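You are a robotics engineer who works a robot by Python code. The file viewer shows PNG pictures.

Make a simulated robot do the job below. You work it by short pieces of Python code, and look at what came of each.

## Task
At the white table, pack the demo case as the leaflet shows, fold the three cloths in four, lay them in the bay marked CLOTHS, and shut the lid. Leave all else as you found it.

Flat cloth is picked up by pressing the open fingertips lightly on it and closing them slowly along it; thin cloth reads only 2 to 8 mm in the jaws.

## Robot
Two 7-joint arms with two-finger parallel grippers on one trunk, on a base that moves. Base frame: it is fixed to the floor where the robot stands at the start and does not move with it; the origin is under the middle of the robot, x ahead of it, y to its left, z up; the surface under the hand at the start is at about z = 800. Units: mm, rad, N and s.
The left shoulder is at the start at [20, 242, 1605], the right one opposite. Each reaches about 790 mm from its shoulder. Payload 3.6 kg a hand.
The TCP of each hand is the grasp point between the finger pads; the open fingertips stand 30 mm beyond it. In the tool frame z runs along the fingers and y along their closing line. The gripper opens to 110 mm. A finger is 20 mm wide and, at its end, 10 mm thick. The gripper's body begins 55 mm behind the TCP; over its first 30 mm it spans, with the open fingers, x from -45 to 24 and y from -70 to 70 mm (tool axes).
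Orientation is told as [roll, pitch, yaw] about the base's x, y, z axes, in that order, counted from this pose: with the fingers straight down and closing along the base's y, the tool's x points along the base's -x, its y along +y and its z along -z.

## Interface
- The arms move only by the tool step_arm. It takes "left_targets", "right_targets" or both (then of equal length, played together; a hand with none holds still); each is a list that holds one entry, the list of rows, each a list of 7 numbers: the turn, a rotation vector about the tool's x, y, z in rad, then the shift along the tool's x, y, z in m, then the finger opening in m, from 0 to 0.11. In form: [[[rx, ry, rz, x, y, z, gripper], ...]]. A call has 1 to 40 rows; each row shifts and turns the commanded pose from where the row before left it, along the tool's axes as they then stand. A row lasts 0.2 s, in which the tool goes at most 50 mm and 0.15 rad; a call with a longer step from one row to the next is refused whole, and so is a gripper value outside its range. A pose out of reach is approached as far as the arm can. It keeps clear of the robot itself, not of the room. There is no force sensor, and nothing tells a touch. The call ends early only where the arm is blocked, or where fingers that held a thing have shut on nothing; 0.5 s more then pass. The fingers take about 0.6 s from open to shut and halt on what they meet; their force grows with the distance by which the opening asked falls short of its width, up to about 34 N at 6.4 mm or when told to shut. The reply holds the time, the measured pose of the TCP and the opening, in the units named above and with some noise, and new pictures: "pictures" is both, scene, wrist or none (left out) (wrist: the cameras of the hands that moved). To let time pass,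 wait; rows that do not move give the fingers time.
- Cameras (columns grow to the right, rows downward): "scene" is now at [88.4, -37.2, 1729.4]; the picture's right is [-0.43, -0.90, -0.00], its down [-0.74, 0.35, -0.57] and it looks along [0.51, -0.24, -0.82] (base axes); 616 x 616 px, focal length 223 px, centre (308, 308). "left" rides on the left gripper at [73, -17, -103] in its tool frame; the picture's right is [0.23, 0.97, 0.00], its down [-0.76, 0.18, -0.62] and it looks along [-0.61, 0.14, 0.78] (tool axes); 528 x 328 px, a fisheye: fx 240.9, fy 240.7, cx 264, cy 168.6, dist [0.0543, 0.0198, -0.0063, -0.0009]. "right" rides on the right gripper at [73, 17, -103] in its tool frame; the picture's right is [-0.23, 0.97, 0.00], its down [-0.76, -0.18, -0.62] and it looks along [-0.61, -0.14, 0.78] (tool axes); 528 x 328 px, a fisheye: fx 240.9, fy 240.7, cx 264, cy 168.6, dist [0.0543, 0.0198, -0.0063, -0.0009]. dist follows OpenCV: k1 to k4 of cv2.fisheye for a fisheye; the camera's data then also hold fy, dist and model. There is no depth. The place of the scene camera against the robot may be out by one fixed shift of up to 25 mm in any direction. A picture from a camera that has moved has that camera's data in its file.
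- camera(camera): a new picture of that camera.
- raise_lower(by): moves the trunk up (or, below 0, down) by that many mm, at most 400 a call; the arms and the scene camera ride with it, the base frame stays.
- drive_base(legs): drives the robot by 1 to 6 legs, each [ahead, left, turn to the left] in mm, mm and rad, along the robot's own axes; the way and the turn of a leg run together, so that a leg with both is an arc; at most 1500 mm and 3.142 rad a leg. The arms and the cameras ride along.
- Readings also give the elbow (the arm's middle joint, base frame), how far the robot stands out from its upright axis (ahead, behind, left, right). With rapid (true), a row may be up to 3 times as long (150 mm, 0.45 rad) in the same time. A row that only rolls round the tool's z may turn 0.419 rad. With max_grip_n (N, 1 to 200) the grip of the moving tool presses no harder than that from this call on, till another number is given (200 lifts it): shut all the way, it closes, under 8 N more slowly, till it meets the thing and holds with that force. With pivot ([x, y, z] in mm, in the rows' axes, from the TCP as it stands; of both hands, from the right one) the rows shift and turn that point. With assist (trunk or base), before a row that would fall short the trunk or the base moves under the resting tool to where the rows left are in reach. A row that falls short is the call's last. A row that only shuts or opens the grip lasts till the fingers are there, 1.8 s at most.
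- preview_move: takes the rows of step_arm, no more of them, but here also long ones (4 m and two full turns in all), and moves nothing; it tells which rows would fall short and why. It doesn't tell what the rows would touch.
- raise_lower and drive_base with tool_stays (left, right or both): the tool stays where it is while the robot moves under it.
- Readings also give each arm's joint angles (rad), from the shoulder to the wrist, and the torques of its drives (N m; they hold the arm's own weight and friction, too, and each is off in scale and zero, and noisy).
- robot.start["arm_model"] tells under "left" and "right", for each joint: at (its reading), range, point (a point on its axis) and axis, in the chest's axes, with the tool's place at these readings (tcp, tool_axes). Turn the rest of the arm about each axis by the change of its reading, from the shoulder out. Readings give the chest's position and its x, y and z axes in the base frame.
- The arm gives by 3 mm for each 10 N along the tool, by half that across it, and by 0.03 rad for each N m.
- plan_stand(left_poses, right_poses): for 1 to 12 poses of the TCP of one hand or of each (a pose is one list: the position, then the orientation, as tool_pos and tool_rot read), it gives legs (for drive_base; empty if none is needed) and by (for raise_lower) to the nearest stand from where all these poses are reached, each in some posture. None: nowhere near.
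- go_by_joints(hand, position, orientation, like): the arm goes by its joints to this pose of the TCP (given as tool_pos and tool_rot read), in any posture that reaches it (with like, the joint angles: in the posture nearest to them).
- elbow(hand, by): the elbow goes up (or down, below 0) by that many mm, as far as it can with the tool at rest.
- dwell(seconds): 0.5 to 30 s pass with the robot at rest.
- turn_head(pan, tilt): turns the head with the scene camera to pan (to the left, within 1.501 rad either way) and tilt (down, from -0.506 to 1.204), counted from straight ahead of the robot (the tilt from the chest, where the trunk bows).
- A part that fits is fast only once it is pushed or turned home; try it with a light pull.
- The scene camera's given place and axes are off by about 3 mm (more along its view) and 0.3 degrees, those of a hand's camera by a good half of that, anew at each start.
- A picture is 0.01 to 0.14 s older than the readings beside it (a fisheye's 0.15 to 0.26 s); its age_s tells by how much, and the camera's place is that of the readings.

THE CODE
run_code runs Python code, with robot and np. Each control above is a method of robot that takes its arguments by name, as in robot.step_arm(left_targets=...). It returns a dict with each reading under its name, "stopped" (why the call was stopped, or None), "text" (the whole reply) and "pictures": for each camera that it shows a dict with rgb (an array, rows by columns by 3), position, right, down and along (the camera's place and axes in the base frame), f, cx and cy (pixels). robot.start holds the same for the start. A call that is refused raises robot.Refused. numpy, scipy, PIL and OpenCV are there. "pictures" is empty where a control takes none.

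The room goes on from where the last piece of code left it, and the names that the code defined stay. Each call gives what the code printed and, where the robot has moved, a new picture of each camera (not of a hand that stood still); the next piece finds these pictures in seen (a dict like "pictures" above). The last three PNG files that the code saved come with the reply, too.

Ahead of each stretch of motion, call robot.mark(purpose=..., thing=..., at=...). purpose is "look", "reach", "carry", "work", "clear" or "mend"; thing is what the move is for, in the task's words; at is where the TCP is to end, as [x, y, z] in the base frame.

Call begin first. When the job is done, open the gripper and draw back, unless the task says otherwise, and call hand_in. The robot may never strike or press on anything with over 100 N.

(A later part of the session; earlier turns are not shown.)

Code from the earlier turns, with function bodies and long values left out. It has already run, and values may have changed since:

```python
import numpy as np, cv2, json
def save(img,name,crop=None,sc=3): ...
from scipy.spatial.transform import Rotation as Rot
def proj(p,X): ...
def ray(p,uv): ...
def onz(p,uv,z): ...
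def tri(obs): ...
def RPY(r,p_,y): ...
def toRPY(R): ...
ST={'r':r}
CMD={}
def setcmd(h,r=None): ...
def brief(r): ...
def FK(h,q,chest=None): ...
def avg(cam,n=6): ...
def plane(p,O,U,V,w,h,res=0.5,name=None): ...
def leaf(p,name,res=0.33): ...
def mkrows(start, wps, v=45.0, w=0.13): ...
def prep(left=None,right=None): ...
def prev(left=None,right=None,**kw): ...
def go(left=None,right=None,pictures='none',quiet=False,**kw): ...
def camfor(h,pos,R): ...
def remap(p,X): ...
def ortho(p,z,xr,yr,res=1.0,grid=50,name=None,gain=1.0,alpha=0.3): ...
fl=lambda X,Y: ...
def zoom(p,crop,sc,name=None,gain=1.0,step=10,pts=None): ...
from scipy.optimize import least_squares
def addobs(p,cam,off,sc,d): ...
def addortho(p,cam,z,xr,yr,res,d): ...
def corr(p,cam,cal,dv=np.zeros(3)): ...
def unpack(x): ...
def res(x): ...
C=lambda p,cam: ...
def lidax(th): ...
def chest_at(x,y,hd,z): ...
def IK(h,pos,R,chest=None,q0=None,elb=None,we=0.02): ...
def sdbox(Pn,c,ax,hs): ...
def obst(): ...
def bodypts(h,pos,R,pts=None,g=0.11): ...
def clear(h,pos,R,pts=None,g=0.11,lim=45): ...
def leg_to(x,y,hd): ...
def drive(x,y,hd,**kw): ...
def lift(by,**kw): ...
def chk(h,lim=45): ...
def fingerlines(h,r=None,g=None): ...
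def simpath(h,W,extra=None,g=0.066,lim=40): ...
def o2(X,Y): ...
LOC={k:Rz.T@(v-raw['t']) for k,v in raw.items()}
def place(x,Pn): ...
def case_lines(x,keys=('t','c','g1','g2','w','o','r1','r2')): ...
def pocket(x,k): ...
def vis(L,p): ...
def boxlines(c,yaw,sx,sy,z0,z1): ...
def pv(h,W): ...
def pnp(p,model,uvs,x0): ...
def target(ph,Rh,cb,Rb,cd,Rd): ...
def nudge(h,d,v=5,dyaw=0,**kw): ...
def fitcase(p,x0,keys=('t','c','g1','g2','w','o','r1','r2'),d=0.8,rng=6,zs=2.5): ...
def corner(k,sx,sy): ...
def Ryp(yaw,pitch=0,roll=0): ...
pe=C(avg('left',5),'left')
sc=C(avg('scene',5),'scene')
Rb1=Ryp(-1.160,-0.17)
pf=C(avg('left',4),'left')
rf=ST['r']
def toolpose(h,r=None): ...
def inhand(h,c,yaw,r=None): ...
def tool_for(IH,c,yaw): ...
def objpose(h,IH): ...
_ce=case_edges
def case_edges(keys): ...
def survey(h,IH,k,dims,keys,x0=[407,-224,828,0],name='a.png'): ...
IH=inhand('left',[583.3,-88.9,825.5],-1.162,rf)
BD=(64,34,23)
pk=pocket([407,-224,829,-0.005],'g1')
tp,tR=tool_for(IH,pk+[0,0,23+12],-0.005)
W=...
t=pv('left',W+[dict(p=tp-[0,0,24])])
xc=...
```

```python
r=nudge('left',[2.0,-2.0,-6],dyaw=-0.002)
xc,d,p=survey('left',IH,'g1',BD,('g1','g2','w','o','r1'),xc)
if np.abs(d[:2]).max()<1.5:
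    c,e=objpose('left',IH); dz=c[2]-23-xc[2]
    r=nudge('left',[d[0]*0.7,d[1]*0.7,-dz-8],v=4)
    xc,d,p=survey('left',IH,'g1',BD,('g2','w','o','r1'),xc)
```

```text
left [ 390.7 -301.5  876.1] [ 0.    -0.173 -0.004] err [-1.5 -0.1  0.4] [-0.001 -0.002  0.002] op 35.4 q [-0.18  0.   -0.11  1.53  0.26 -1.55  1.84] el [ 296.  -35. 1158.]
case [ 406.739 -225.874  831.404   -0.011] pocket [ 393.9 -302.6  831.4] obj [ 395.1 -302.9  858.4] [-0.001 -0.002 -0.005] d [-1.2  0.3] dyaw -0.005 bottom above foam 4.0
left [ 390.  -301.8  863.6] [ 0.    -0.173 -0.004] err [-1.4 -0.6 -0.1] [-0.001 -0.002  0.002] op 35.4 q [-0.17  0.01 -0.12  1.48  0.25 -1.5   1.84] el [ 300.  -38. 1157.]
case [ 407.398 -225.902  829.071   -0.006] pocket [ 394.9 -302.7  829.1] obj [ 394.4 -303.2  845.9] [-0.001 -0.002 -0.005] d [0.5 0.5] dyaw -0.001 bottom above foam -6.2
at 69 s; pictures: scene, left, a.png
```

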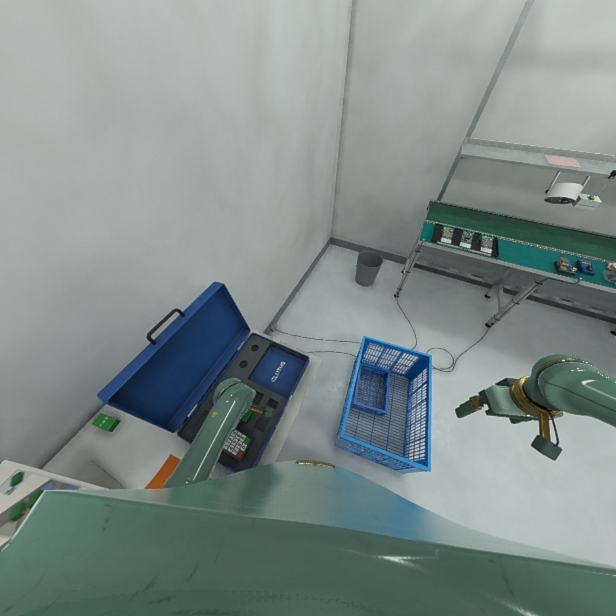

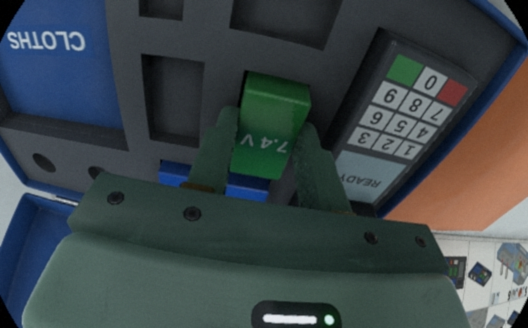

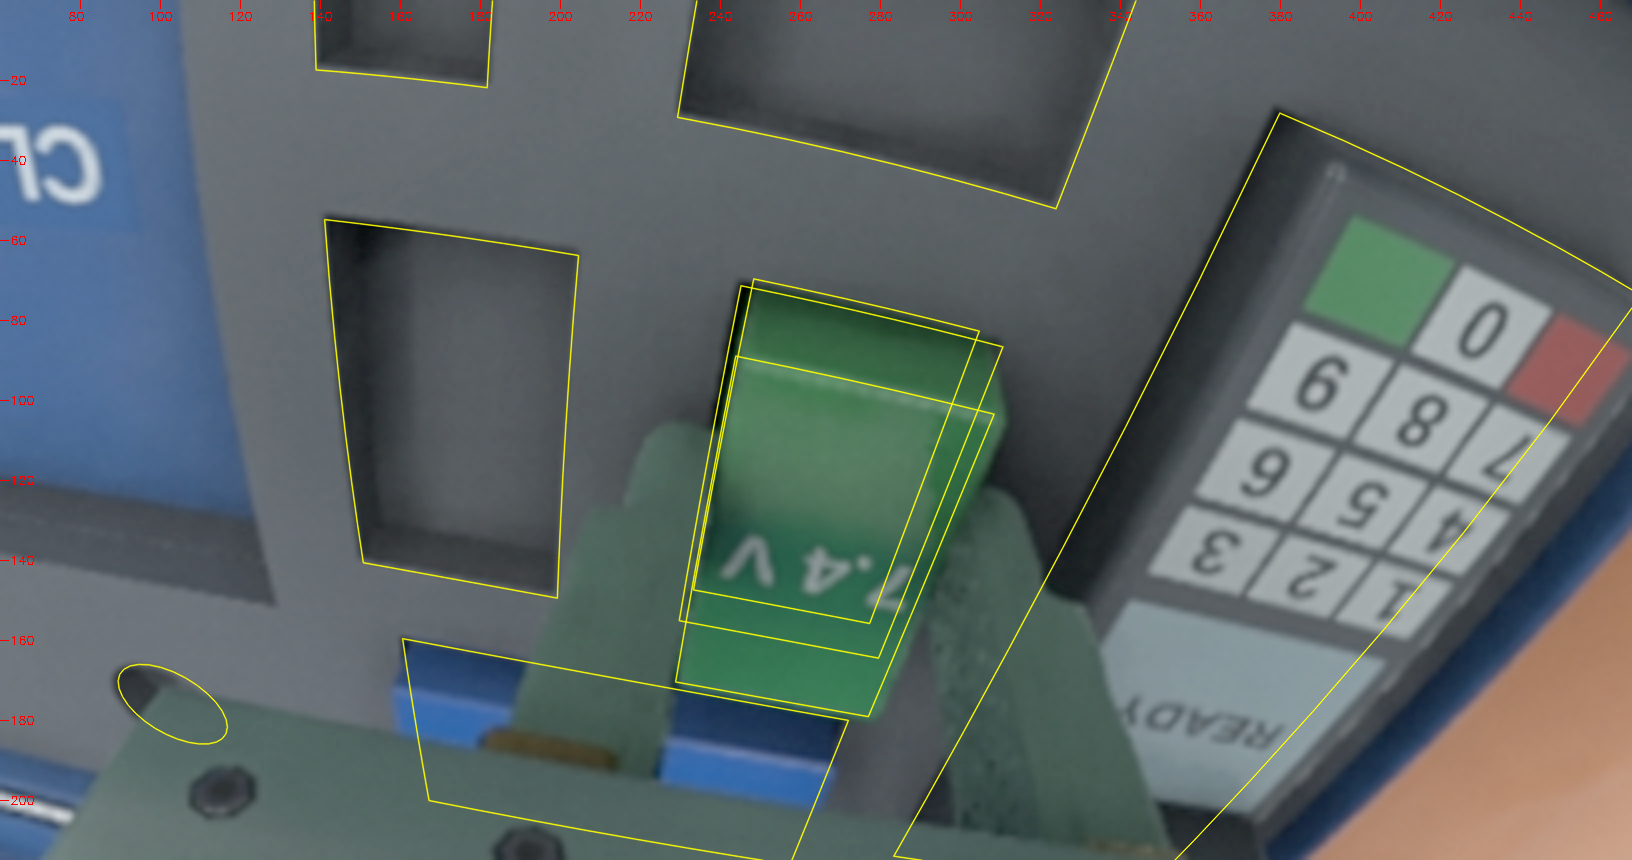

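```python
r=nudge('left',[0.3,0.3,-2.5],v=3)
robot.mark(purpose="clear",thing="green battery (near)",at=[392,-300,915])
r=go(left=[dict(g=0.046,n=1),dict(n=1)])
W=[dict(p=[388,-302,905],v=25),dict(p=[400,-180,960],R=Ryp(0.15,-0.25),g=0.06),dict(p=[440,-30,1010],R=Ryp(0.22,-0.3))]
t=pv('left',W); print(t)
robot.mark(purpose="reach",thing="green battery (far)",at=[770,-92,843])
r=go(left=W); chk('left')
x0,y0,h0=r['robot x, y, heading']; tgt=(142,-142,-1.33)
D=Rot.from_euler('z',tgt[2]-h0).as_matrix()[:2,:2]; print('hand will ride to',np.array(tgt[:2])+D@(np.array(r['left_tool_pos'][:2])-[x0,y0]))
```

```text
left [ 389.5 -301.6  861.5] [-0.002 -0.173 -0.005] err [-2.2 -0.7  0.3] [-0.003 -0.002  0.   ] op 35.4 q [-0.17  0.01 -0.12  1.47  0.24 -1.49  1.83] el [ 300.  -38. 1157.]
left [ 390.3 -301.2  861.7] [ 0.    -0.171 -0.005] err [-1.4 -0.3  0.5] [-0.001  0.     0.001] op 46.5 q [-0.17  0.01 -0.12  1.47  0.24 -1.49  1.83] el [ 300.  -39. 1157.]
(9, 'every row is in reach')
left [ 438.8  -30.3 1010.9] [ 0.    -0.298  0.218] err [-1.2 -0.3  0.9] [-0.     0.002 -0.002] op 60.5 q [-1.08  0.11  0.25  2.34  0.39 -1.46  1.86] el [ 262.  196. 1301.]
clear []
hand will ride to [517.77290169 -86.74335916]
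at 73 s; pictures: scene, left
```

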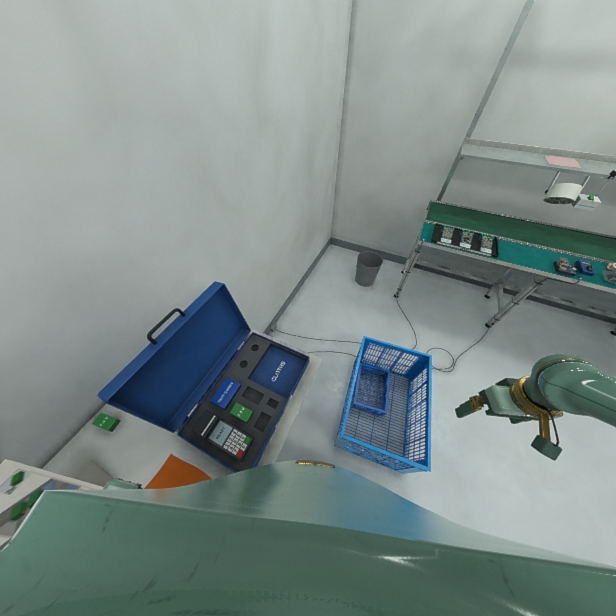

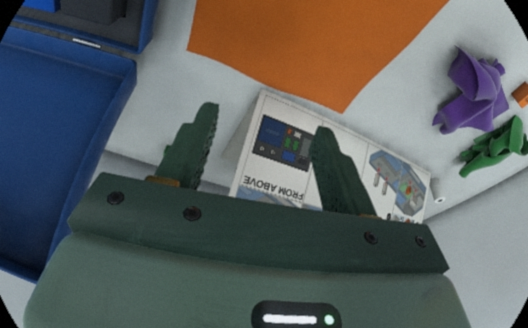

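```python
r=drive(142,-142,-1.33)
Rb2=Ryp(0.13,-0.35)
W=[dict(p=[620,-74,1050],R=Ryp(0.1,-0.33)),dict(p=[740,-74,1045],R=Rb2),dict(p=[765,-85,980]),dict(p=[757,-93,890]),dict(p=[768,-93,843])]
print(pv('left',W)); simpath('left',W,g=0.06,lim=35)
```

```text
leg [37.89 63.09 -0.1 ] base [123.4, -137.5, -1.293] [340.0, 310.0, 400.0, 610.0] chest [127.0, -139.3, 1469.7]
left [ 496.1  -70.  1010.5] [ 0.001 -0.3    0.145] op 60.5 q [-1.08  0.11  0.25  2.34  0.39 -1.46  1.86] el [ 336.  169. 1301.]
right [-174.2 -513.3 1068.3] [ 0.005  0.003 -1.305] op 109.9 q [ 0.28  1.33 -0.86  2.03  1.47 -1.39  1.1 ] el [-376. -345. 1382.]
stopped: stopped in leg 1: the robot was blocked (the scanner: something stands in the base's way); the commanded pose is now the measured one t 76.4
time_s: 76.4
left_tool_pos: [496.1, -70.0, 1010.5]
left_tool_rot: [0.001, -0.3, 0.145]
left_opening: 60.5
left_joint angles: [-1.079, 0.112, 0.248, 2.342, 0.391, -1.461, 1.862]
left_joint torques: [-7.63, 1.07, 1.67, 6.19, -0.16, -0.23, 0.01]
left_elbow: [336.1, 169.0, 1301.1]
right_tool_pos: [-174.2, -513.3, 1068.3]
right_tool_rot: [0.005, 0.003, -1.305]
right_opening: 109.9
right_joint angles: [0.276, 1.328, -0.862, 2.028, 1.47, -1.393, 1.096]
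right_joint torques: [6.87, 13.72, 4.13, 1.54, -0.05, 0.0, 0.0]
right_elbow: [-376.0, -345.0, 1382.2]
trunk travel left (down, up): [-583.0, 180.0]
robot x, y, heading: [123.4, -137.5, -1.293]
stands out: [340.0, 310.0, 400.0, 610.0]
chest position: [127.0, -139.3, 1469.7]
chest axes: [[0.2675, -0.9635, -0.0093], [0.9636, 0.2675, 0.0001], [0.0024, -0.009, 1.0]]
head pan, tilt: [0.099, 0.901]
stopped in leg 1: the robot was blocked (the scanner: something stands in the base's way); the commanded pose is now the measured one
(13, 'every row is in reach')
[ 537.  -71. 1024.] 0.0 [-1.1  0.2  0.4  2.3  0.5 -1.5  1.8] [ 368.  170. 1300.] [(22, 'body', 'lid')]
[ 579.  -73. 1037.] 0.0 [-1.1  0.3  0.5  2.3  0.7 -1.5  1.8] [ 400.  170. 1303.] [(14, 'body', 'lid')]
[ 620.  -74. 1050.] 0.0 [-1.   0.4  0.6  2.3  0.8 -1.5  1.8] [ 431.  167. 1309.] [(9, 'body', 'lid'), (33, 'fing', 'lid')]
[ 660.  -74. 1048.] 0.0 [-1.   0.5  0.6  2.2  0.9 -1.5  1.7] [ 456.  159. 1307.] [(9, 'body', 'lid'), (35, 'fing', 'lid')]
[ 700.  -74. 1047.] 0.0 [-1.   0.5  0.7  2.   0.9 -1.5  1.7] [ 480.  148. 1307.] [(34, 'cam', 'lid')]
[ 740.  -74. 1045.] 0.0 [-0.9  0.6  0.7  1.9  1.  -1.4  1.6] [ 503.  135. 1306.] [(33, 'body', 'leaf'), (35, 'cam', 'lid')]
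[ 752.  -80. 1012.] 0.0 [-0.8  0.6  0.6  1.8  0.9 -1.3  1.6] [ 511.  118. 1290.] [(24, 'cam', 'lid'), (25, 'body', 'leaf')]
[765. -85. 980.] 0.0 [-0.7  0.6  0.5  1.6  0.9 -1.2  1.5] [ 517.   99. 1274.] [(29, 'cam', 'lid'), (31, 'body', 'leaf')]
[762. -88. 950.] 0.0 [-0.7  0.6  0.5  1.5  0.8 -1.2  1.5] [ 515.   85. 1260.] [(29, 'cam', 'lid'), (33, 'body', 'leaf')]
[760. -90. 920.] 0.0 [-0.6  0.6  0.4  1.4  0.7 -1.1  1.4] [ 512.   70. 1246.] [(29, 'cam', 'lid'), (35, 'body', 'leaf')]
[757. -93. 890.] 0.0 [-0.5  0.6  0.3  1.3  0.7 -1.   1.4] [ 510.   52. 1233.] [(29, 'cam', 'lid')]
[762. -93. 866.] 0.0 [-0.4  0.6  0.3  1.1  0.7 -0.9  1.3] [ 515.   32. 1225.] [(35, 'fing', 'table')]
[768. -93. 843.] 0.0 [-0.3  0.6  0.2  0.9  0.6 -0.8  1.3] [ 520.    8. 1217.] [(11, 'fing', 'table'), (35, 'body', 'wall')]
at 76 s; pictures: scene, right, left
```

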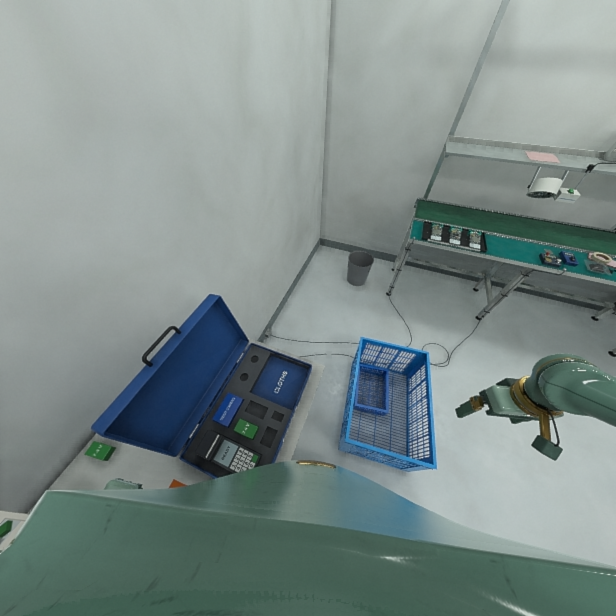

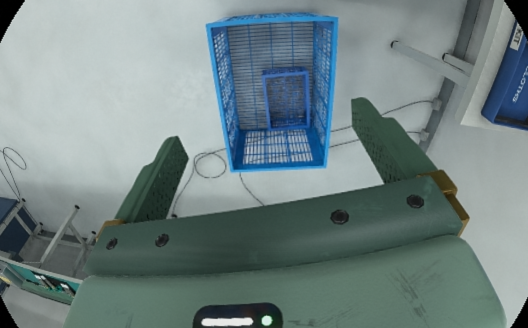

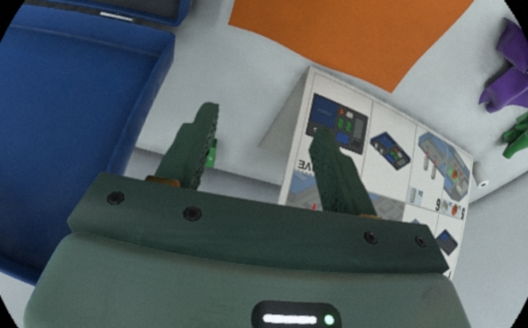

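```python
W=[dict(p=[590,-52,1062],R=Ryp(0.08,-0.3)),dict(p=[685,-60,1075]),dict(p=[755,-76,1040],R=Rb2),dict(p=[768,-86,975]),dict(p=[757,-93,890],v=35)]
t=pv('left',W); print(t); simpath('left',W,g=0.06,lim=25)
if 'every row' in t[1]:
    r=go(left=W); chk('left')
    pe=C(avg('left',5),'left')
    ortho(pe,823,(730,830),(-140,-40),0.11,grid=10,name='a.png',gain=1.3); print(pe['position'])
    ortho(pe,800,(600,860),(-500,-40),0.4,grid=50,name='b.png',gain=1.3)
```

```text
(13, 'every row is in reach')
[ 527.  -64. 1028.] 0.0 [-1.1  0.2  0.3  2.4  0.5 -1.5  1.8] [ 362.  177. 1311.] []
[ 559.  -58. 1045.] 0.0 [-1.1  0.3  0.5  2.4  0.7 -1.5  1.8] [ 388.  183. 1324.] []
[ 590.  -52. 1062.] 0.0 [-1.2  0.3  0.6  2.4  0.8 -1.5  1.7] [ 401.  185. 1331.] []
[ 622.  -55. 1066.] 0.0 [-1.1  0.4  0.7  2.3  0.9 -1.5  1.7] [ 426.  181. 1331.] []
[ 653.  -57. 1071.] 0.0 [-1.1  0.5  0.7  2.2  1.  -1.5  1.7] [ 451.  175. 1332.] []
[ 685.  -60. 1075.] 0.0 [-1.1  0.5  0.8  2.1  1.1 -1.5  1.6] [ 473.  167. 1333.] []
[ 720.  -68. 1058.] 0.0 [-1.   0.6  0.7  2.   1.  -1.4  1.6] [ 494.  149. 1318.] []
[ 755.  -76. 1040.] 0.0 [-0.9  0.6  0.7  1.8  1.  -1.4  1.6] [ 514.  128. 1305.] []
[ 762.  -81. 1008.] 0.0 [-0.8  0.6  0.6  1.7  0.9 -1.3  1.6] [ 517.  113. 1289.] []
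[768. -86. 975.] 0.0 [-0.7  0.6  0.5  1.6  0.9 -1.2  1.5] [ 520.   95. 1273.] []
[764. -88. 947.] 0.0 [-0.7  0.6  0.4  1.5  0.8 -1.2  1.5] [ 517.   83. 1260.] []
[761. -91. 918.] 0.0 [-0.6  0.6  0.4  1.4  0.7 -1.1  1.4] [ 514.   69. 1246.] []
[757. -93. 890.] 0.0 [-0.5  0.6  0.3  1.3  0.7 -1.   1.4] [ 511.   52. 1234.] []
left [757.  -93.4 890.1] [ 0.003 -0.351  0.129] err [ 0.  -0.4  0.1] [ 0.003 -0.001  0.   ] op 60.5 q [-0.4   0.4   0.58  1.27  0.6  -1.09  1.17] el [ 472.   29. 1202.]
clear [(29, 'cam', 'lid'), (40, 'body', 'leaf'), (40, 'fore', 'lid'), (40, 'wrist', 'lid')]
[ 655.65897225 -123.41700423  961.84618268]
at 79 s; pictures: scene, left, a.png, b.png
```

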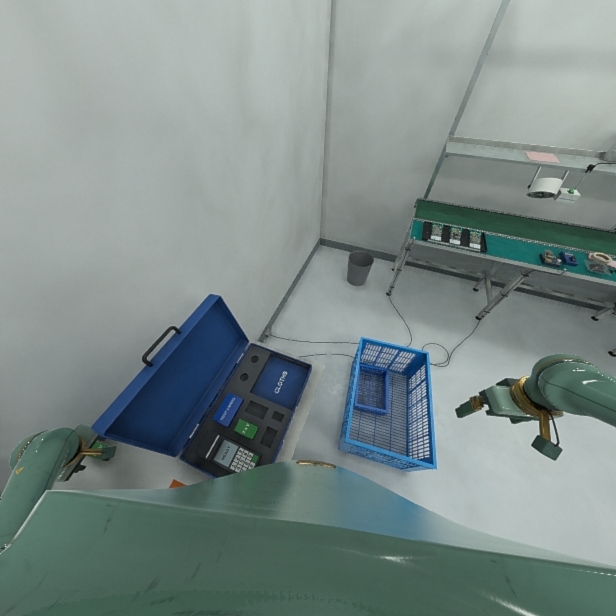

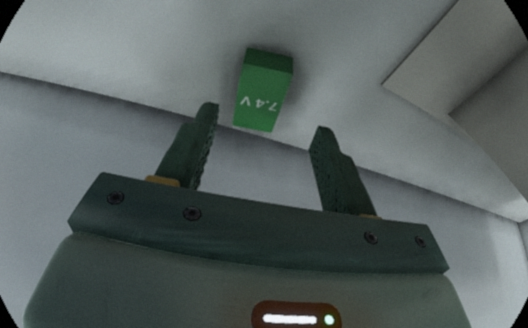

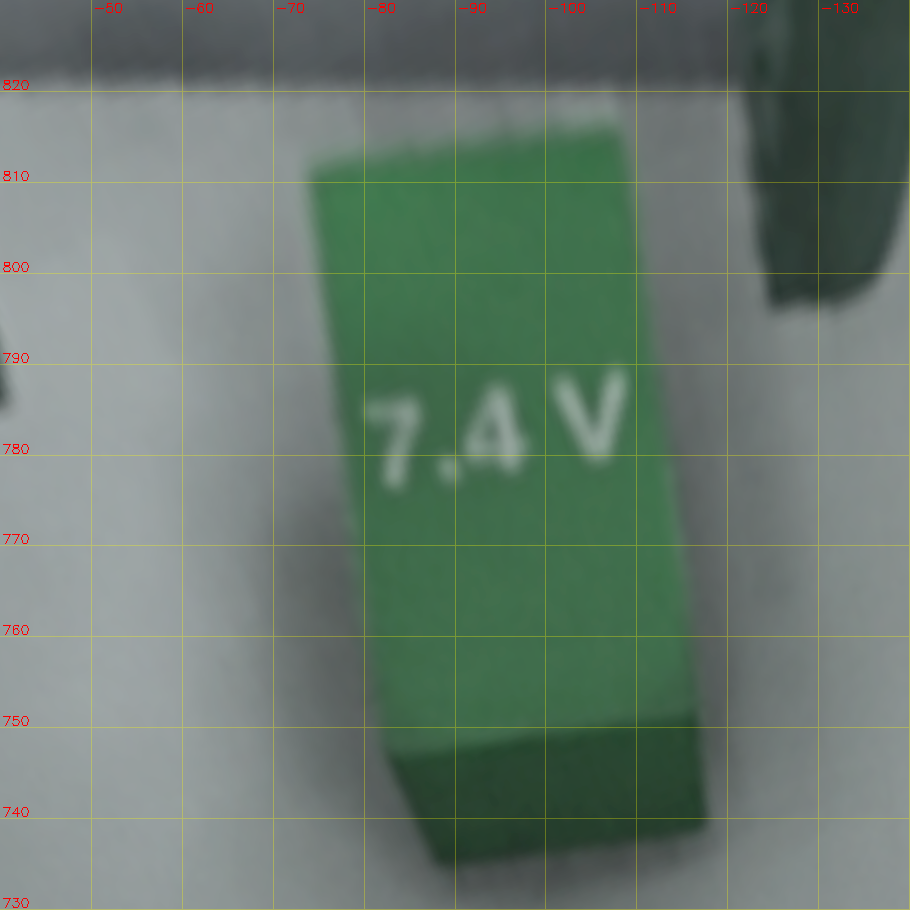

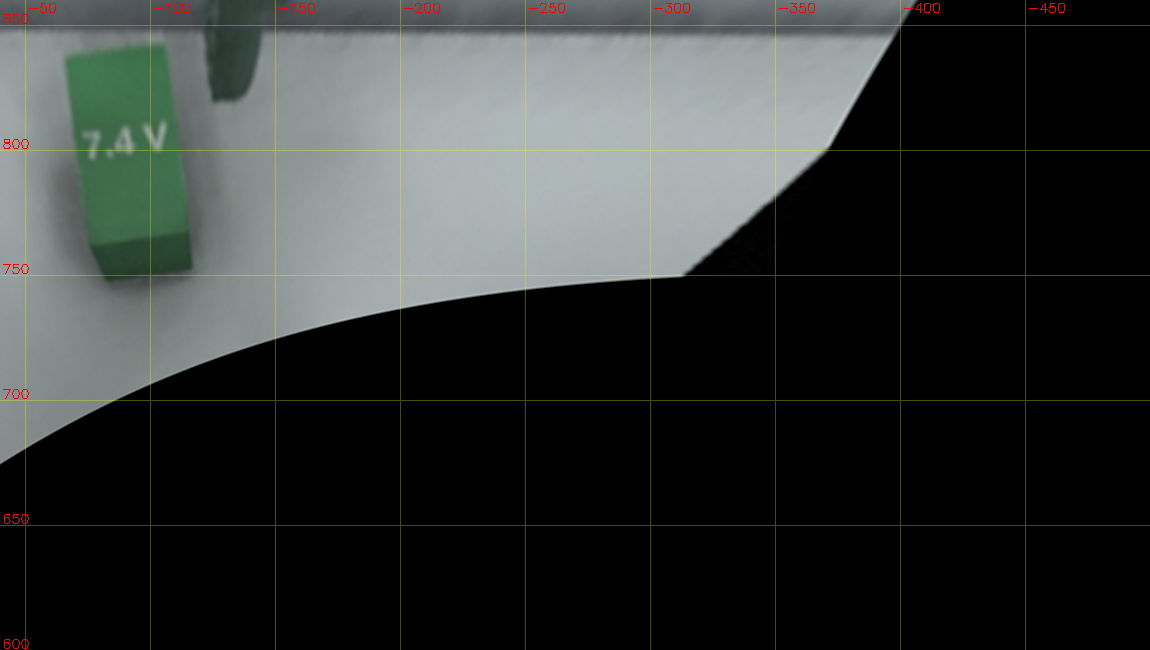

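```python
Rb2=Ryp(0.133,-0.35)
r=go(left=[dict(p=[765,-97,862],R=Rb2,g=0.056,v=20),dict(p=[768,-97,843],v=12)]); chk('left')
r=go(left=[dict(g=0.0,n=1),dict(n=1)],max_grip_n=16)
pf=C(avg('left',4),'left'); rf=ST['r']
ortho(pf,825,(730,830),(-140,-40),0.11,grid=10,name='a.png',gain=1.3); print(pf['position'])
```

```text
left [768.2 -96.9 843.8] [ 0.003 -0.353  0.129] err [0.2 0.1 0.8] [ 0.003 -0.003 -0.003] op 57.5 q [-0.26  0.44  0.5   0.94  0.53 -0.86  1.07] el [ 494.   -9. 1197.]
clear [(12, 'fing', 'table'), (35, 'body', 'wall'), (39, 'fore', 'lid'), (42, 'fing', 'wall'), (43, 'cam', 'lid')]
left [767.9 -96.  842.9] [ 0.005 -0.353  0.129] err [-0.1  1.  -0.1] [ 0.005 -0.002 -0.002] op 35.6 q [-0.25  0.44  0.5   0.94  0.53 -0.86  1.07] el [ 494.   -9. 1197.]
[ 666.65902292 -126.61688576  914.64623142]
at 83 s; pictures: scene, left, a.png
```

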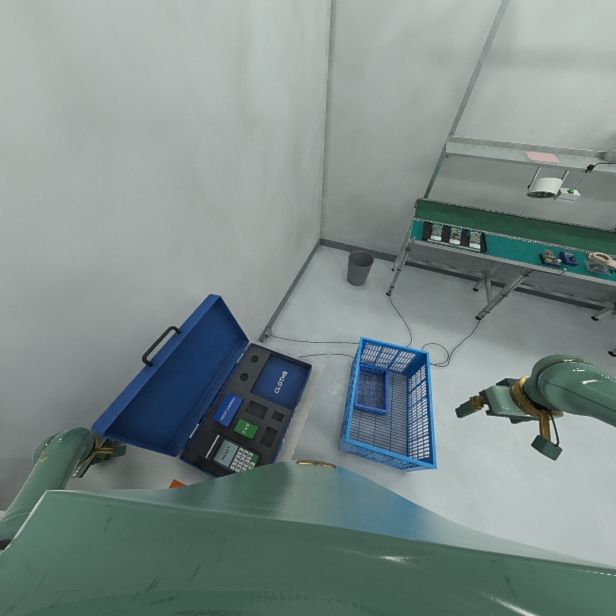

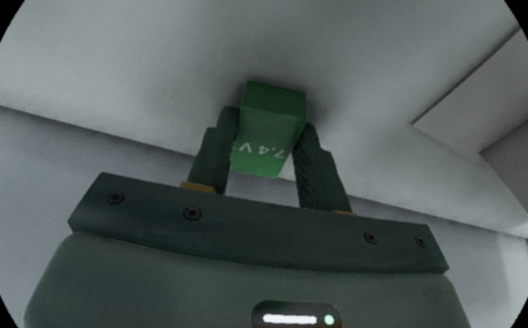

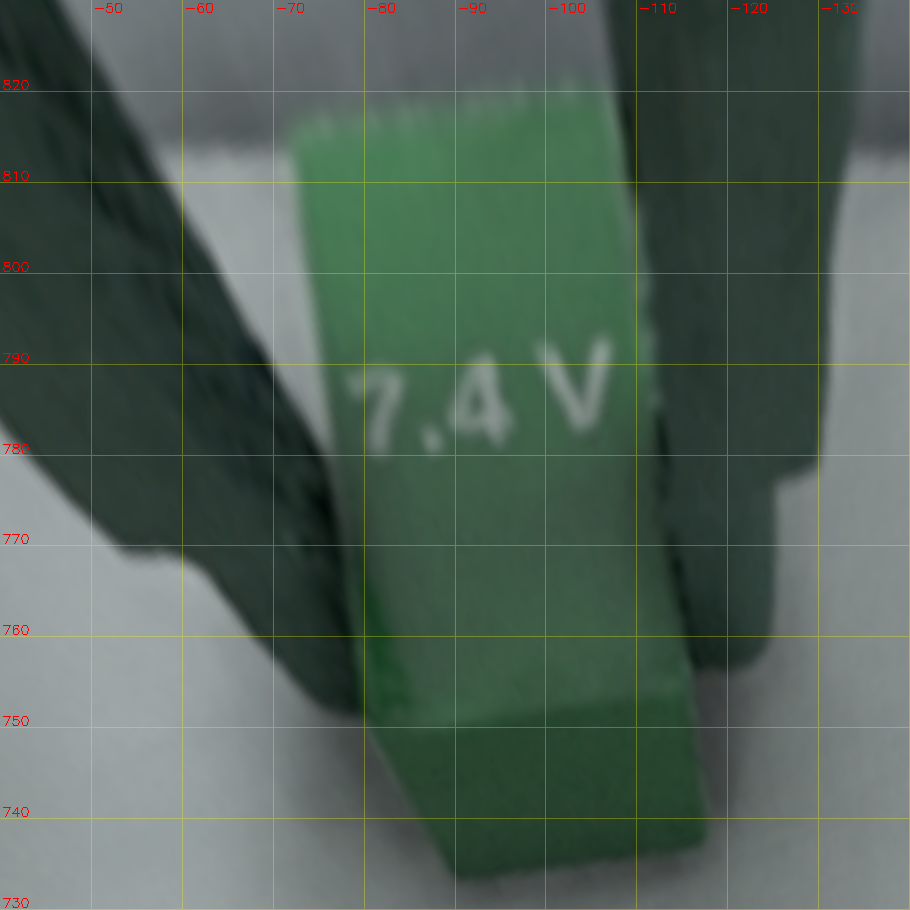

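```python
IH=inhand('left',[779.1,-95.4,829.5],0.132,rf)
robot.mark(purpose="carry",thing="green battery (far)",at=[383,-362,860])
pk=pocket([407,-225,830,-0.006],'g2'); tp,tR=tool_for(IH,pk+[0,0,23+13],-0.006); print(tp,toRPY(tR))
W=[dict(p=[762,-94,885],v=25),dict(p=[768,-86,975]),dict(p=[755,-76,1040]),dict(p=[685,-60,1075],R=Ryp(0.08,-0.3)),dict(p=[590,-52,1062]),dict(p=[500,-75,1000]),dict(p=[440,-200,940],R=tR),dict(p=[tp[0]+5,tp[1]+3,912]),dict(p=tp,v=20)]
t=pv('left',W+[dict(p=tp-[0,0,24])]); print(t); simpath('left',W,g=0.04,lim=25)
```

```text
[ 382.92503255 -361.77540745  879.4       ] [ 0.005 -0.353 -0.009]
(26, 'every row is in reach')
[765. -96. 864.] 0.0 [-0.3  0.4  0.5  1.1  0.6 -1.   1.1] [ 485.    9. 1199.] []
[762. -94. 885.] 0.0 [-0.4  0.4  0.6  1.2  0.6 -1.1  1.2] [ 477.   24. 1201.] []
[764. -91. 915.] 0.0 [-0.4  0.4  0.6  1.4  0.6 -1.2  1.2] [ 472.   39. 1207.] []
[766. -89. 945.] 0.0 [-0.5  0.4  0.7  1.5  0.7 -1.3  1.2] [ 470.   52. 1213.] []
[768. -86. 975.] 0.0 [-0.5  0.4  0.7  1.6  0.8 -1.4  1.3] [ 470.   63. 1219.] []
[ 762.  -81. 1008.] 0.0 [-0.6  0.4  0.8  1.7  0.8 -1.5  1.3] [ 464.   77. 1226.] []
[ 755.  -76. 1040.] 0.0 [-0.6  0.4  0.8  1.8  0.9 -1.6  1.4] [ 460.   90. 1234.] []
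[ 720.  -68. 1058.] 0.0 [-0.7  0.3  0.9  2.   1.  -1.7  1.4] [ 436.  109. 1242.] []
[ 685.  -60. 1075.] 0.0 [-0.8  0.3  0.9  2.1  1.1 -1.8  1.4] [ 413.  128. 1253.] []
[ 653.  -57. 1071.] 0.0 [-0.8  0.2  0.8  2.2  1.  -1.7  1.4] [ 384.  134. 1255.] []
[ 622.  -55. 1066.] 0.0 [-0.9  0.1  0.8  2.3  0.9 -1.7  1.4] [ 354.  138. 1259.] []
[ 590.  -52. 1062.] 0.0 [-0.9  0.   0.7  2.4  0.8 -1.7  1.4] [ 323.  140. 1266.] []
[ 560.  -60. 1041.] 0.0 [-0.9 -0.1  0.6  2.4  0.7 -1.6  1.4] [ 296.  132. 1264.] []
[ 530.  -67. 1021.] 0.0 [-0.9 -0.2  0.5  2.3  0.5 -1.5  1.4] [ 271.  124. 1266.] []
[ 500.  -75. 1000.] 0.0 [-0.9 -0.2  0.4  2.3  0.4 -1.4  1.4] [ 249.  116. 1268.] []
[ 485. -106.  985.] 0.0 [-0.9 -0.3  0.4  2.3  0.3 -1.4  1.4] [ 241.   94. 1253.] []
[ 470. -138.  970.] 0.0 [-0.8 -0.3  0.3  2.2  0.1 -1.4  1.4] [ 235.   73. 1239.] []
[ 455. -169.  955.] 0.0 [-0.7 -0.3  0.2  2.1  0.  -1.4  1.4] [ 231.   51. 1227.] []
[ 440. -200.  940.] 0.0 [-0.6 -0.3  0.2  2.  -0.1 -1.4  1.5] [ 228.   29. 1217.] []
[ 427. -240.  933.] 0.0 [-0.5 -0.4  0.2  1.9 -0.2 -1.4  1.5] [ 225.   -3. 1205.] []
[ 414. -279.  926.] 0.0 [-0.4 -0.4  0.1  1.8 -0.2 -1.4  1.6] [ 226.  -34. 1196.] []
[ 401. -319.  919.] 0.0 [-0.3 -0.4  0.1  1.7 -0.3 -1.4  1.7] [ 233.  -64. 1188.] []
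[ 388. -359.  912.] 0.0 [-0.2 -0.4  0.1  1.6 -0.3 -1.5  1.7] [ 242.  -97. 1182.] []
[ 385. -360.  896.] 0.0 [-0.2 -0.4  0.1  1.5 -0.3 -1.4  1.8] [ 249. -101. 1180.] []
[ 383. -362.  879.] 0.0 [-0.1 -0.4  0.1  1.4 -0.3 -1.4  1.8] [ 256. -106. 1177.] [(10, 'fing', 'case')]
at 83 s; pictures: scene
```

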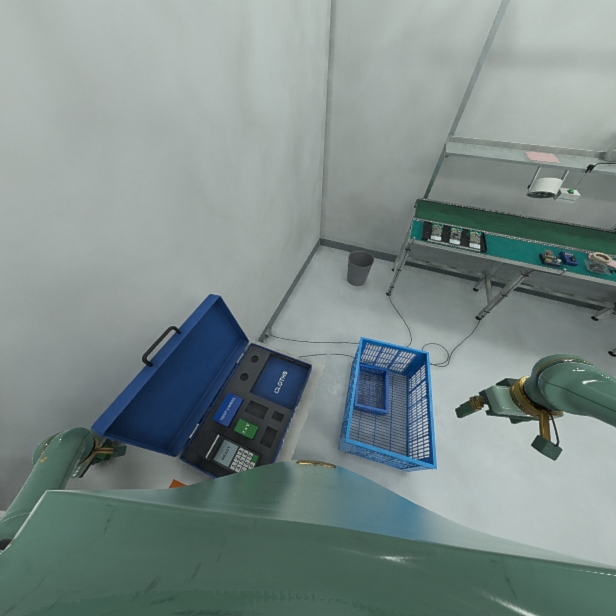

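```python
r=go(left=W); chk('left'); xc,d,p=survey('left',IH,'g2',BD,('g2','w','o','r1','r2','b'))
```

```text
left [ 383.1 -361.2  879. ] [ 0.005 -0.351 -0.011] err [ 0.2  0.6 -0.4] [ 0.     0.002 -0.002] op 35.6 q [-0.1  -0.02 -0.36  1.42  0.08 -1.64  2.23] el [ 346.  -91. 1157.]
clear [(9, 'fing', 'case')]
case [ 407.28  -226.183  831.368   -0.007] pocket [ 394.3 -363.9  831.4] obj [ 394.2 -362.2  865.6] [ 0.     0.002 -0.008] d [ 0.  -1.7] dyaw 0.001 bottom above foam 11.2
at 88 s; pictures: scene, left, a.png
```

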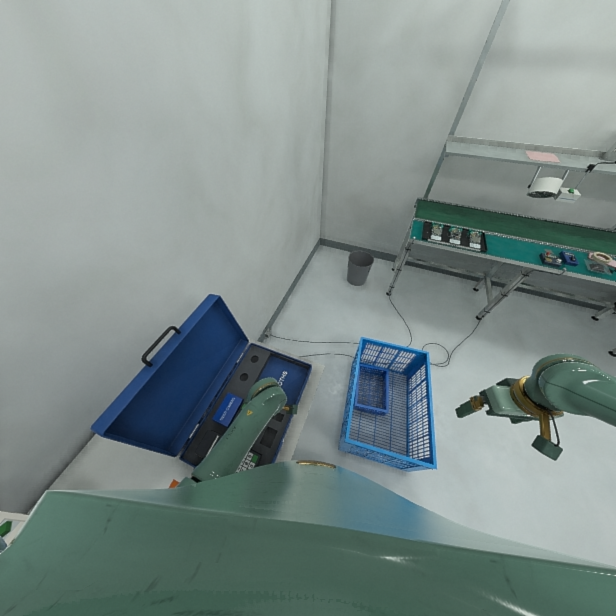

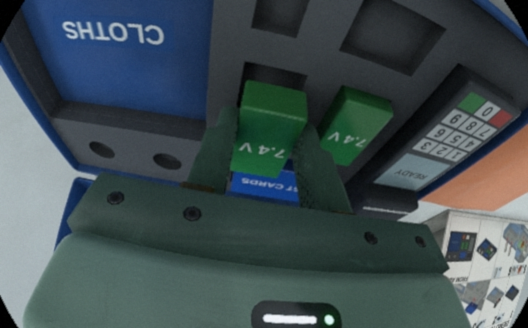

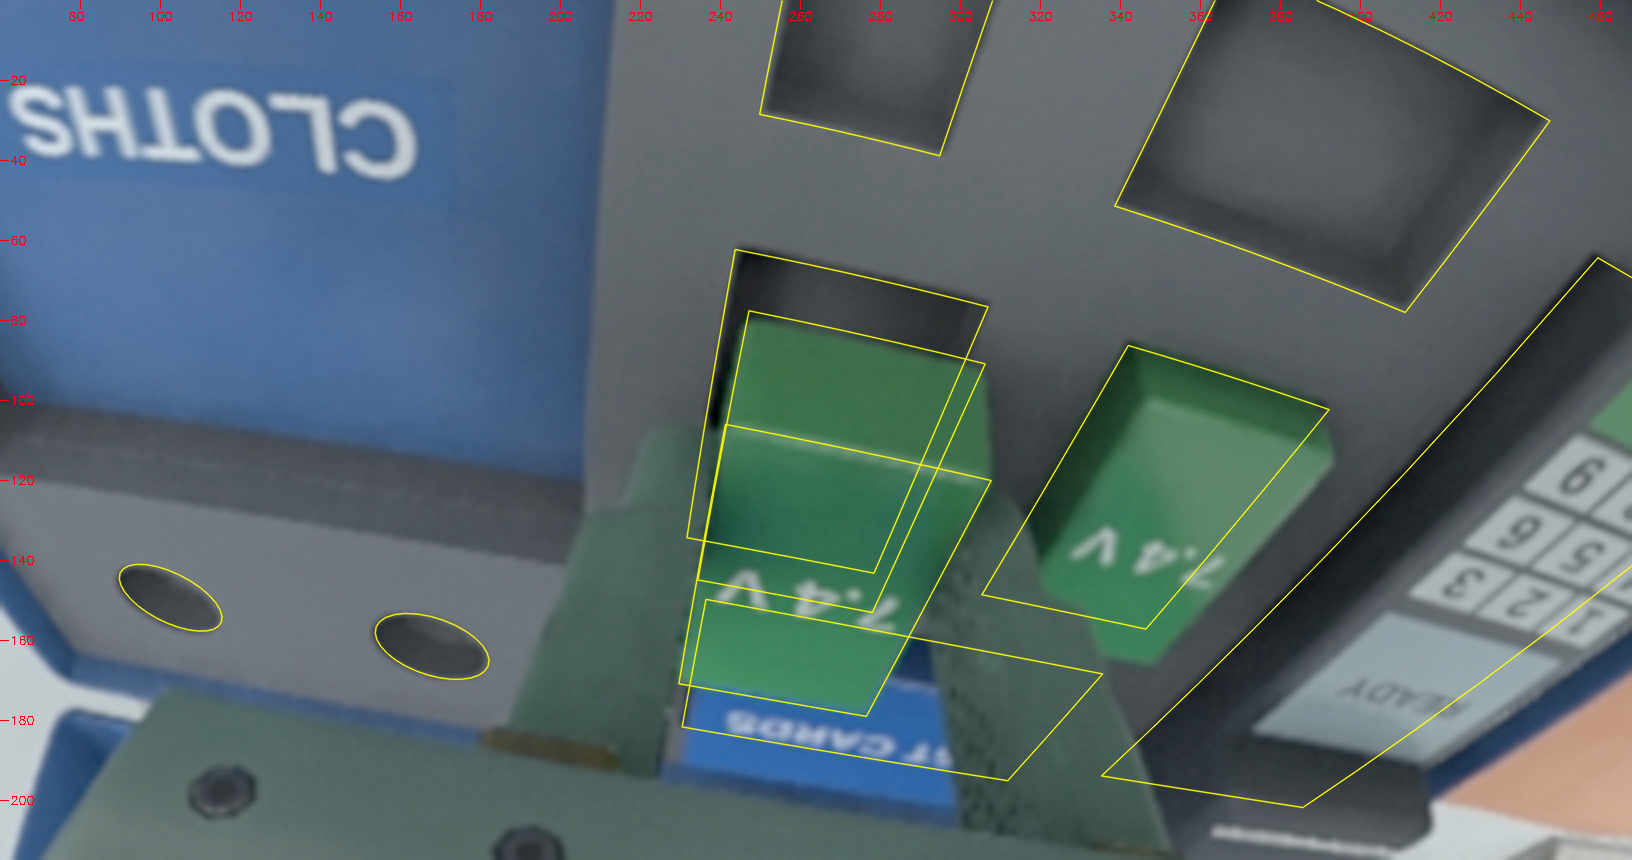

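```python
K2=('g2','w','o','r1','r2','b')
r=nudge('left',[0,-1.5,-8],v=5)
xc,d,p=survey('left',IH,'g2',BD,K2,xc)
if np.abs(d[:2]).max()<1.5:
    c,e=objpose('left',IH); dz=c[2]-23-xc[2]
    r=nudge('left',[d[0]*0.7,d[1]*0.7,-dz-5],v=4)
    xc,d,p=survey('left',IH,'g2',BD,K2[1:],xc)
```

```text
left [ 382.9 -363.3  870.6] [ 0.005 -0.351 -0.011] err [-0.  -0.  -0.8] [ 0.     0.002 -0.002] op 35.6 q [-0.09 -0.02 -0.36  1.37  0.06 -1.61  2.24] el [ 348.  -96. 1156.]
case [ 407.617 -226.392  829.524   -0.005] pocket [ 394.8 -364.1  829.5] obj [ 394.  -364.3  857.2] [ 0.     0.002 -0.008] d [0.8 0.1] dyaw 0.003 bottom above foam 4.7
left [ 382.2 -363.   863.4] [ 0.002 -0.358 -0.011] err [-1.3  0.2  1.7] [-0.003 -0.005 -0.003] op 35.9 q [-0.08 -0.02 -0.38  1.33  0.04 -1.57  2.25] el [ 349.  -99. 1156.]
case [ 407.868 -226.838  828.894   -0.006] pocket [ 395.  -364.6  828.9] obj [ 393.4 -364.   850.1] [-0.003 -0.005 -0.009] d [ 1.5 -0.5] dyaw 0.003 bottom above foam -1.8
at 90 s; pictures: scene, left, a.png
```

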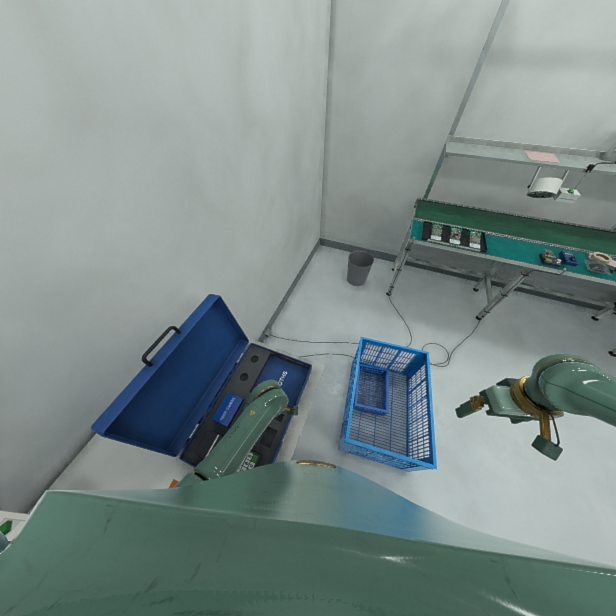

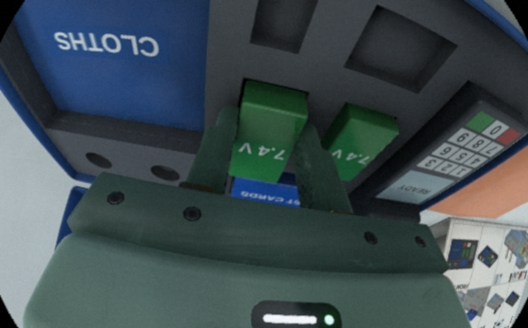

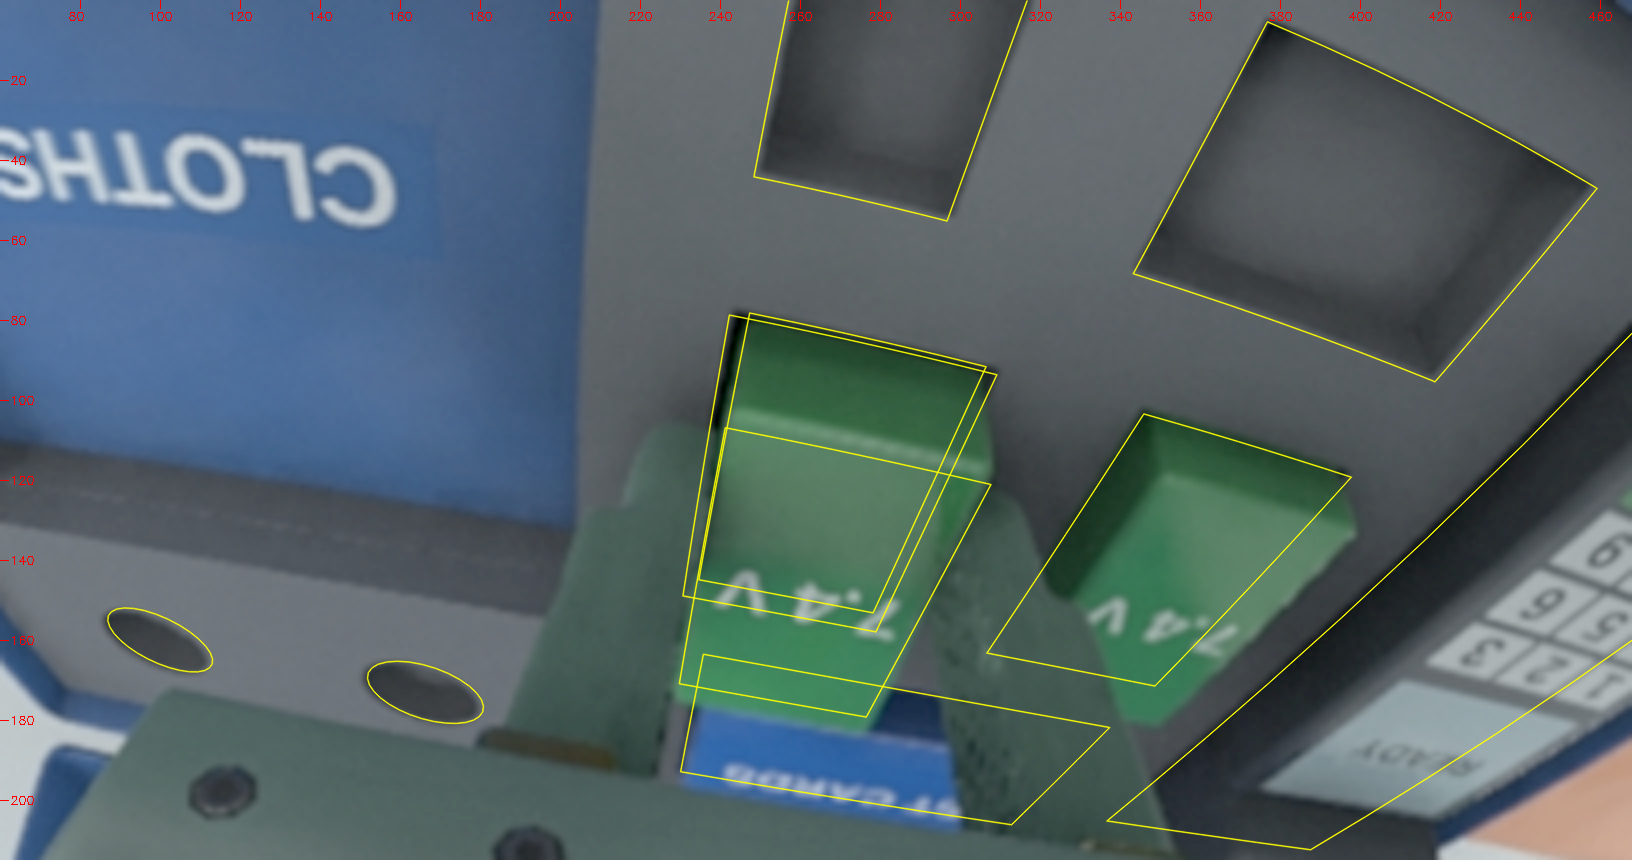

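```python
uvb=np.array([[729,408],[996,468],[869,735],[673,699]])/4+[60,0]
for dims in ((64,34),(65,35),(66,35.5)):
    Mb=[[-dims[0]/2,-dims[1]/2,0],[-dims[0]/2,dims[1]/2,0],[dims[0]/2,dims[1]/2,0],[dims[0]/2,-dims[1]/2,0]]
    xb,e=pnp(p,Mb,uvb,[394,-364,850,0,0,0]); print(dims,xb.round(3),round(e,2),'tool y',(toolpose('left')[1].T@(xb[:3]-toolpose('left')[0])).round(1))
    # first battery, seated
    uv1=np.array([[1160,472],[1357,535],[1160,727]])/4+[60,0]
    f=lambda x:(proj(p,place(x,np.array(Mb)[:3,:2]))-uv1).ravel()
    s=least_squares(f,[395,-303,841,0]); print('   first',s.x.round(2),np.abs(s.fun).max().round(1),pocket(xc,'g1').round(1))
zoom(p,(215,60,335,200),8,'a.png',1.8)
```

```text
(64, 34) [ 390.841 -364.088  852.182    0.008   -0.089   -0.011] 0.49 tool y [-4.2 -1.  13.5]
   first [ 392.06 -305.23  842.35   -0.  ] 1.0 [ 395.3 -303.6  828.9]
(65, 35) [ 393.823 -363.678  849.941    0.007   -0.099   -0.012] 0.36 tool y [-6.2 -0.6 16.7]
   first [ 394.4  -303.75  840.37   -0.01] 0.8 [ 395.3 -303.6  828.9]
(66, 35.5) [ 395.523 -363.458  848.721    0.007   -0.098   -0.012] 0.37 tool y [-7.3 -0.3 18.4]
   first [ 396.17 -302.62  838.97   -0.01] 0.8 [ 395.3 -303.6  828.9]
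at 90 s; pictures: a.png
```

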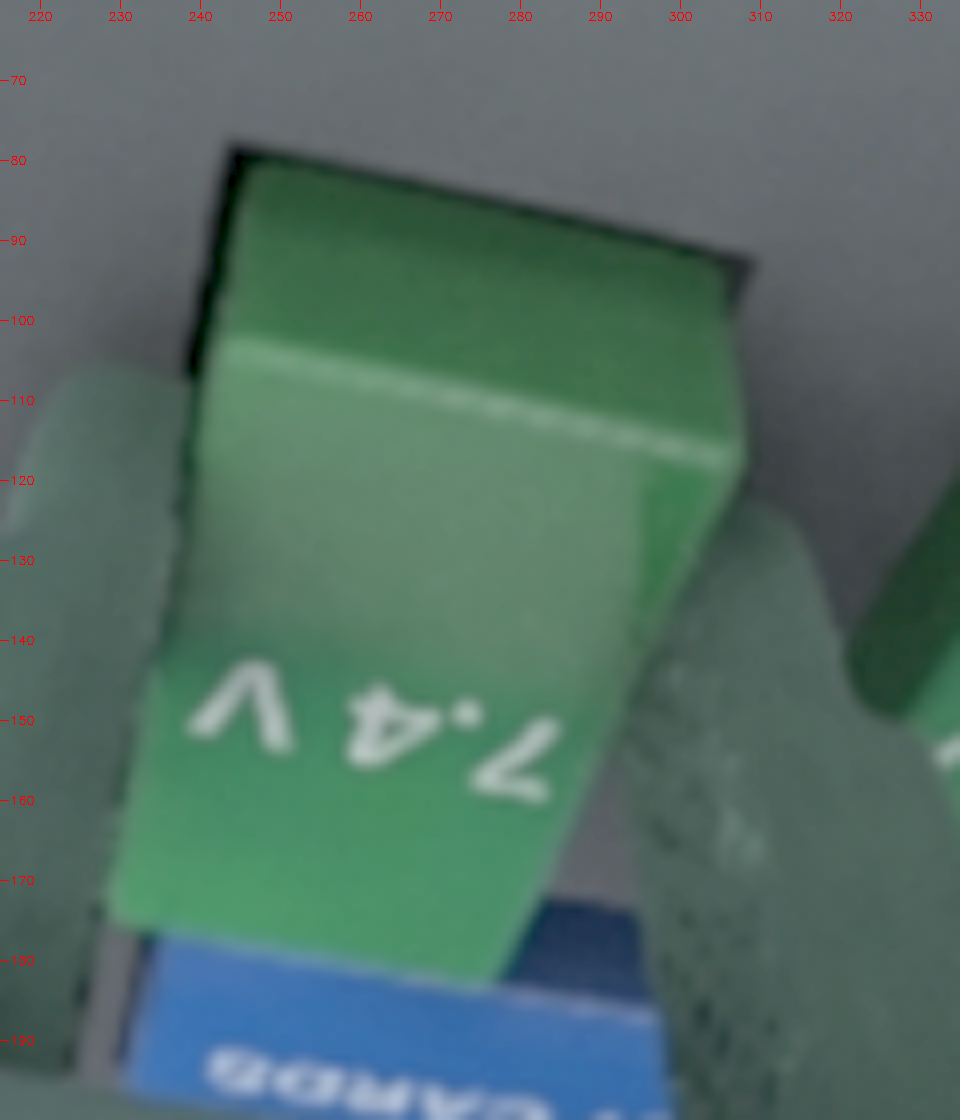

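```python
robot.mark(purpose="mend",thing="green battery (far)",at=[385,-363,858])
ph,Rh=toolpose('left'); cb=np.array([394.3,-363.7,849.6]); Rb=Rot.from_rotvec([0.005,-0.098,-0.011]).as_matrix()
IH=(Rh.T@(cb-ph),Rh.T@Rb)
tp,tR=tool_for(IH,[393.8,-364.2,850.0],-0.007)
off=CMD['left'][0]-ph; print(off)
r=go(left=[dict(p=tp+[off[0]*0.3,0,0],R=tR,n=3),dict(p=tp+[off[0]*0.3,0,-5.5],n=2)])
BD=(65,35,22.5)
xc,d,p=survey('left',IH,'g2',BD,K2[1:],xc)
```

```text
[ 1.2771046  -0.1746238  -1.65368525]
left [ 382.5 -363.4  861.9] [-0.002 -0.269 -0.009] err [-1.   0.1  2.5] [ 0.002 -0.009 -0.003] op 35.9 q [-0.08 -0.01 -0.34  1.36  0.14 -1.55  2.17] el [ 354.  -96. 1156.]
case [ 407.723 -226.84   829.116   -0.009] pocket [ 394.4 -364.5  829.1] obj [ 393.3 -364.1  847.1] [ 0.002 -0.009 -0.01 ] d [ 1.1 -0.4] dyaw 0.001 bottom above foam -4.5
at 91 s; pictures: scene, left, a.png
```

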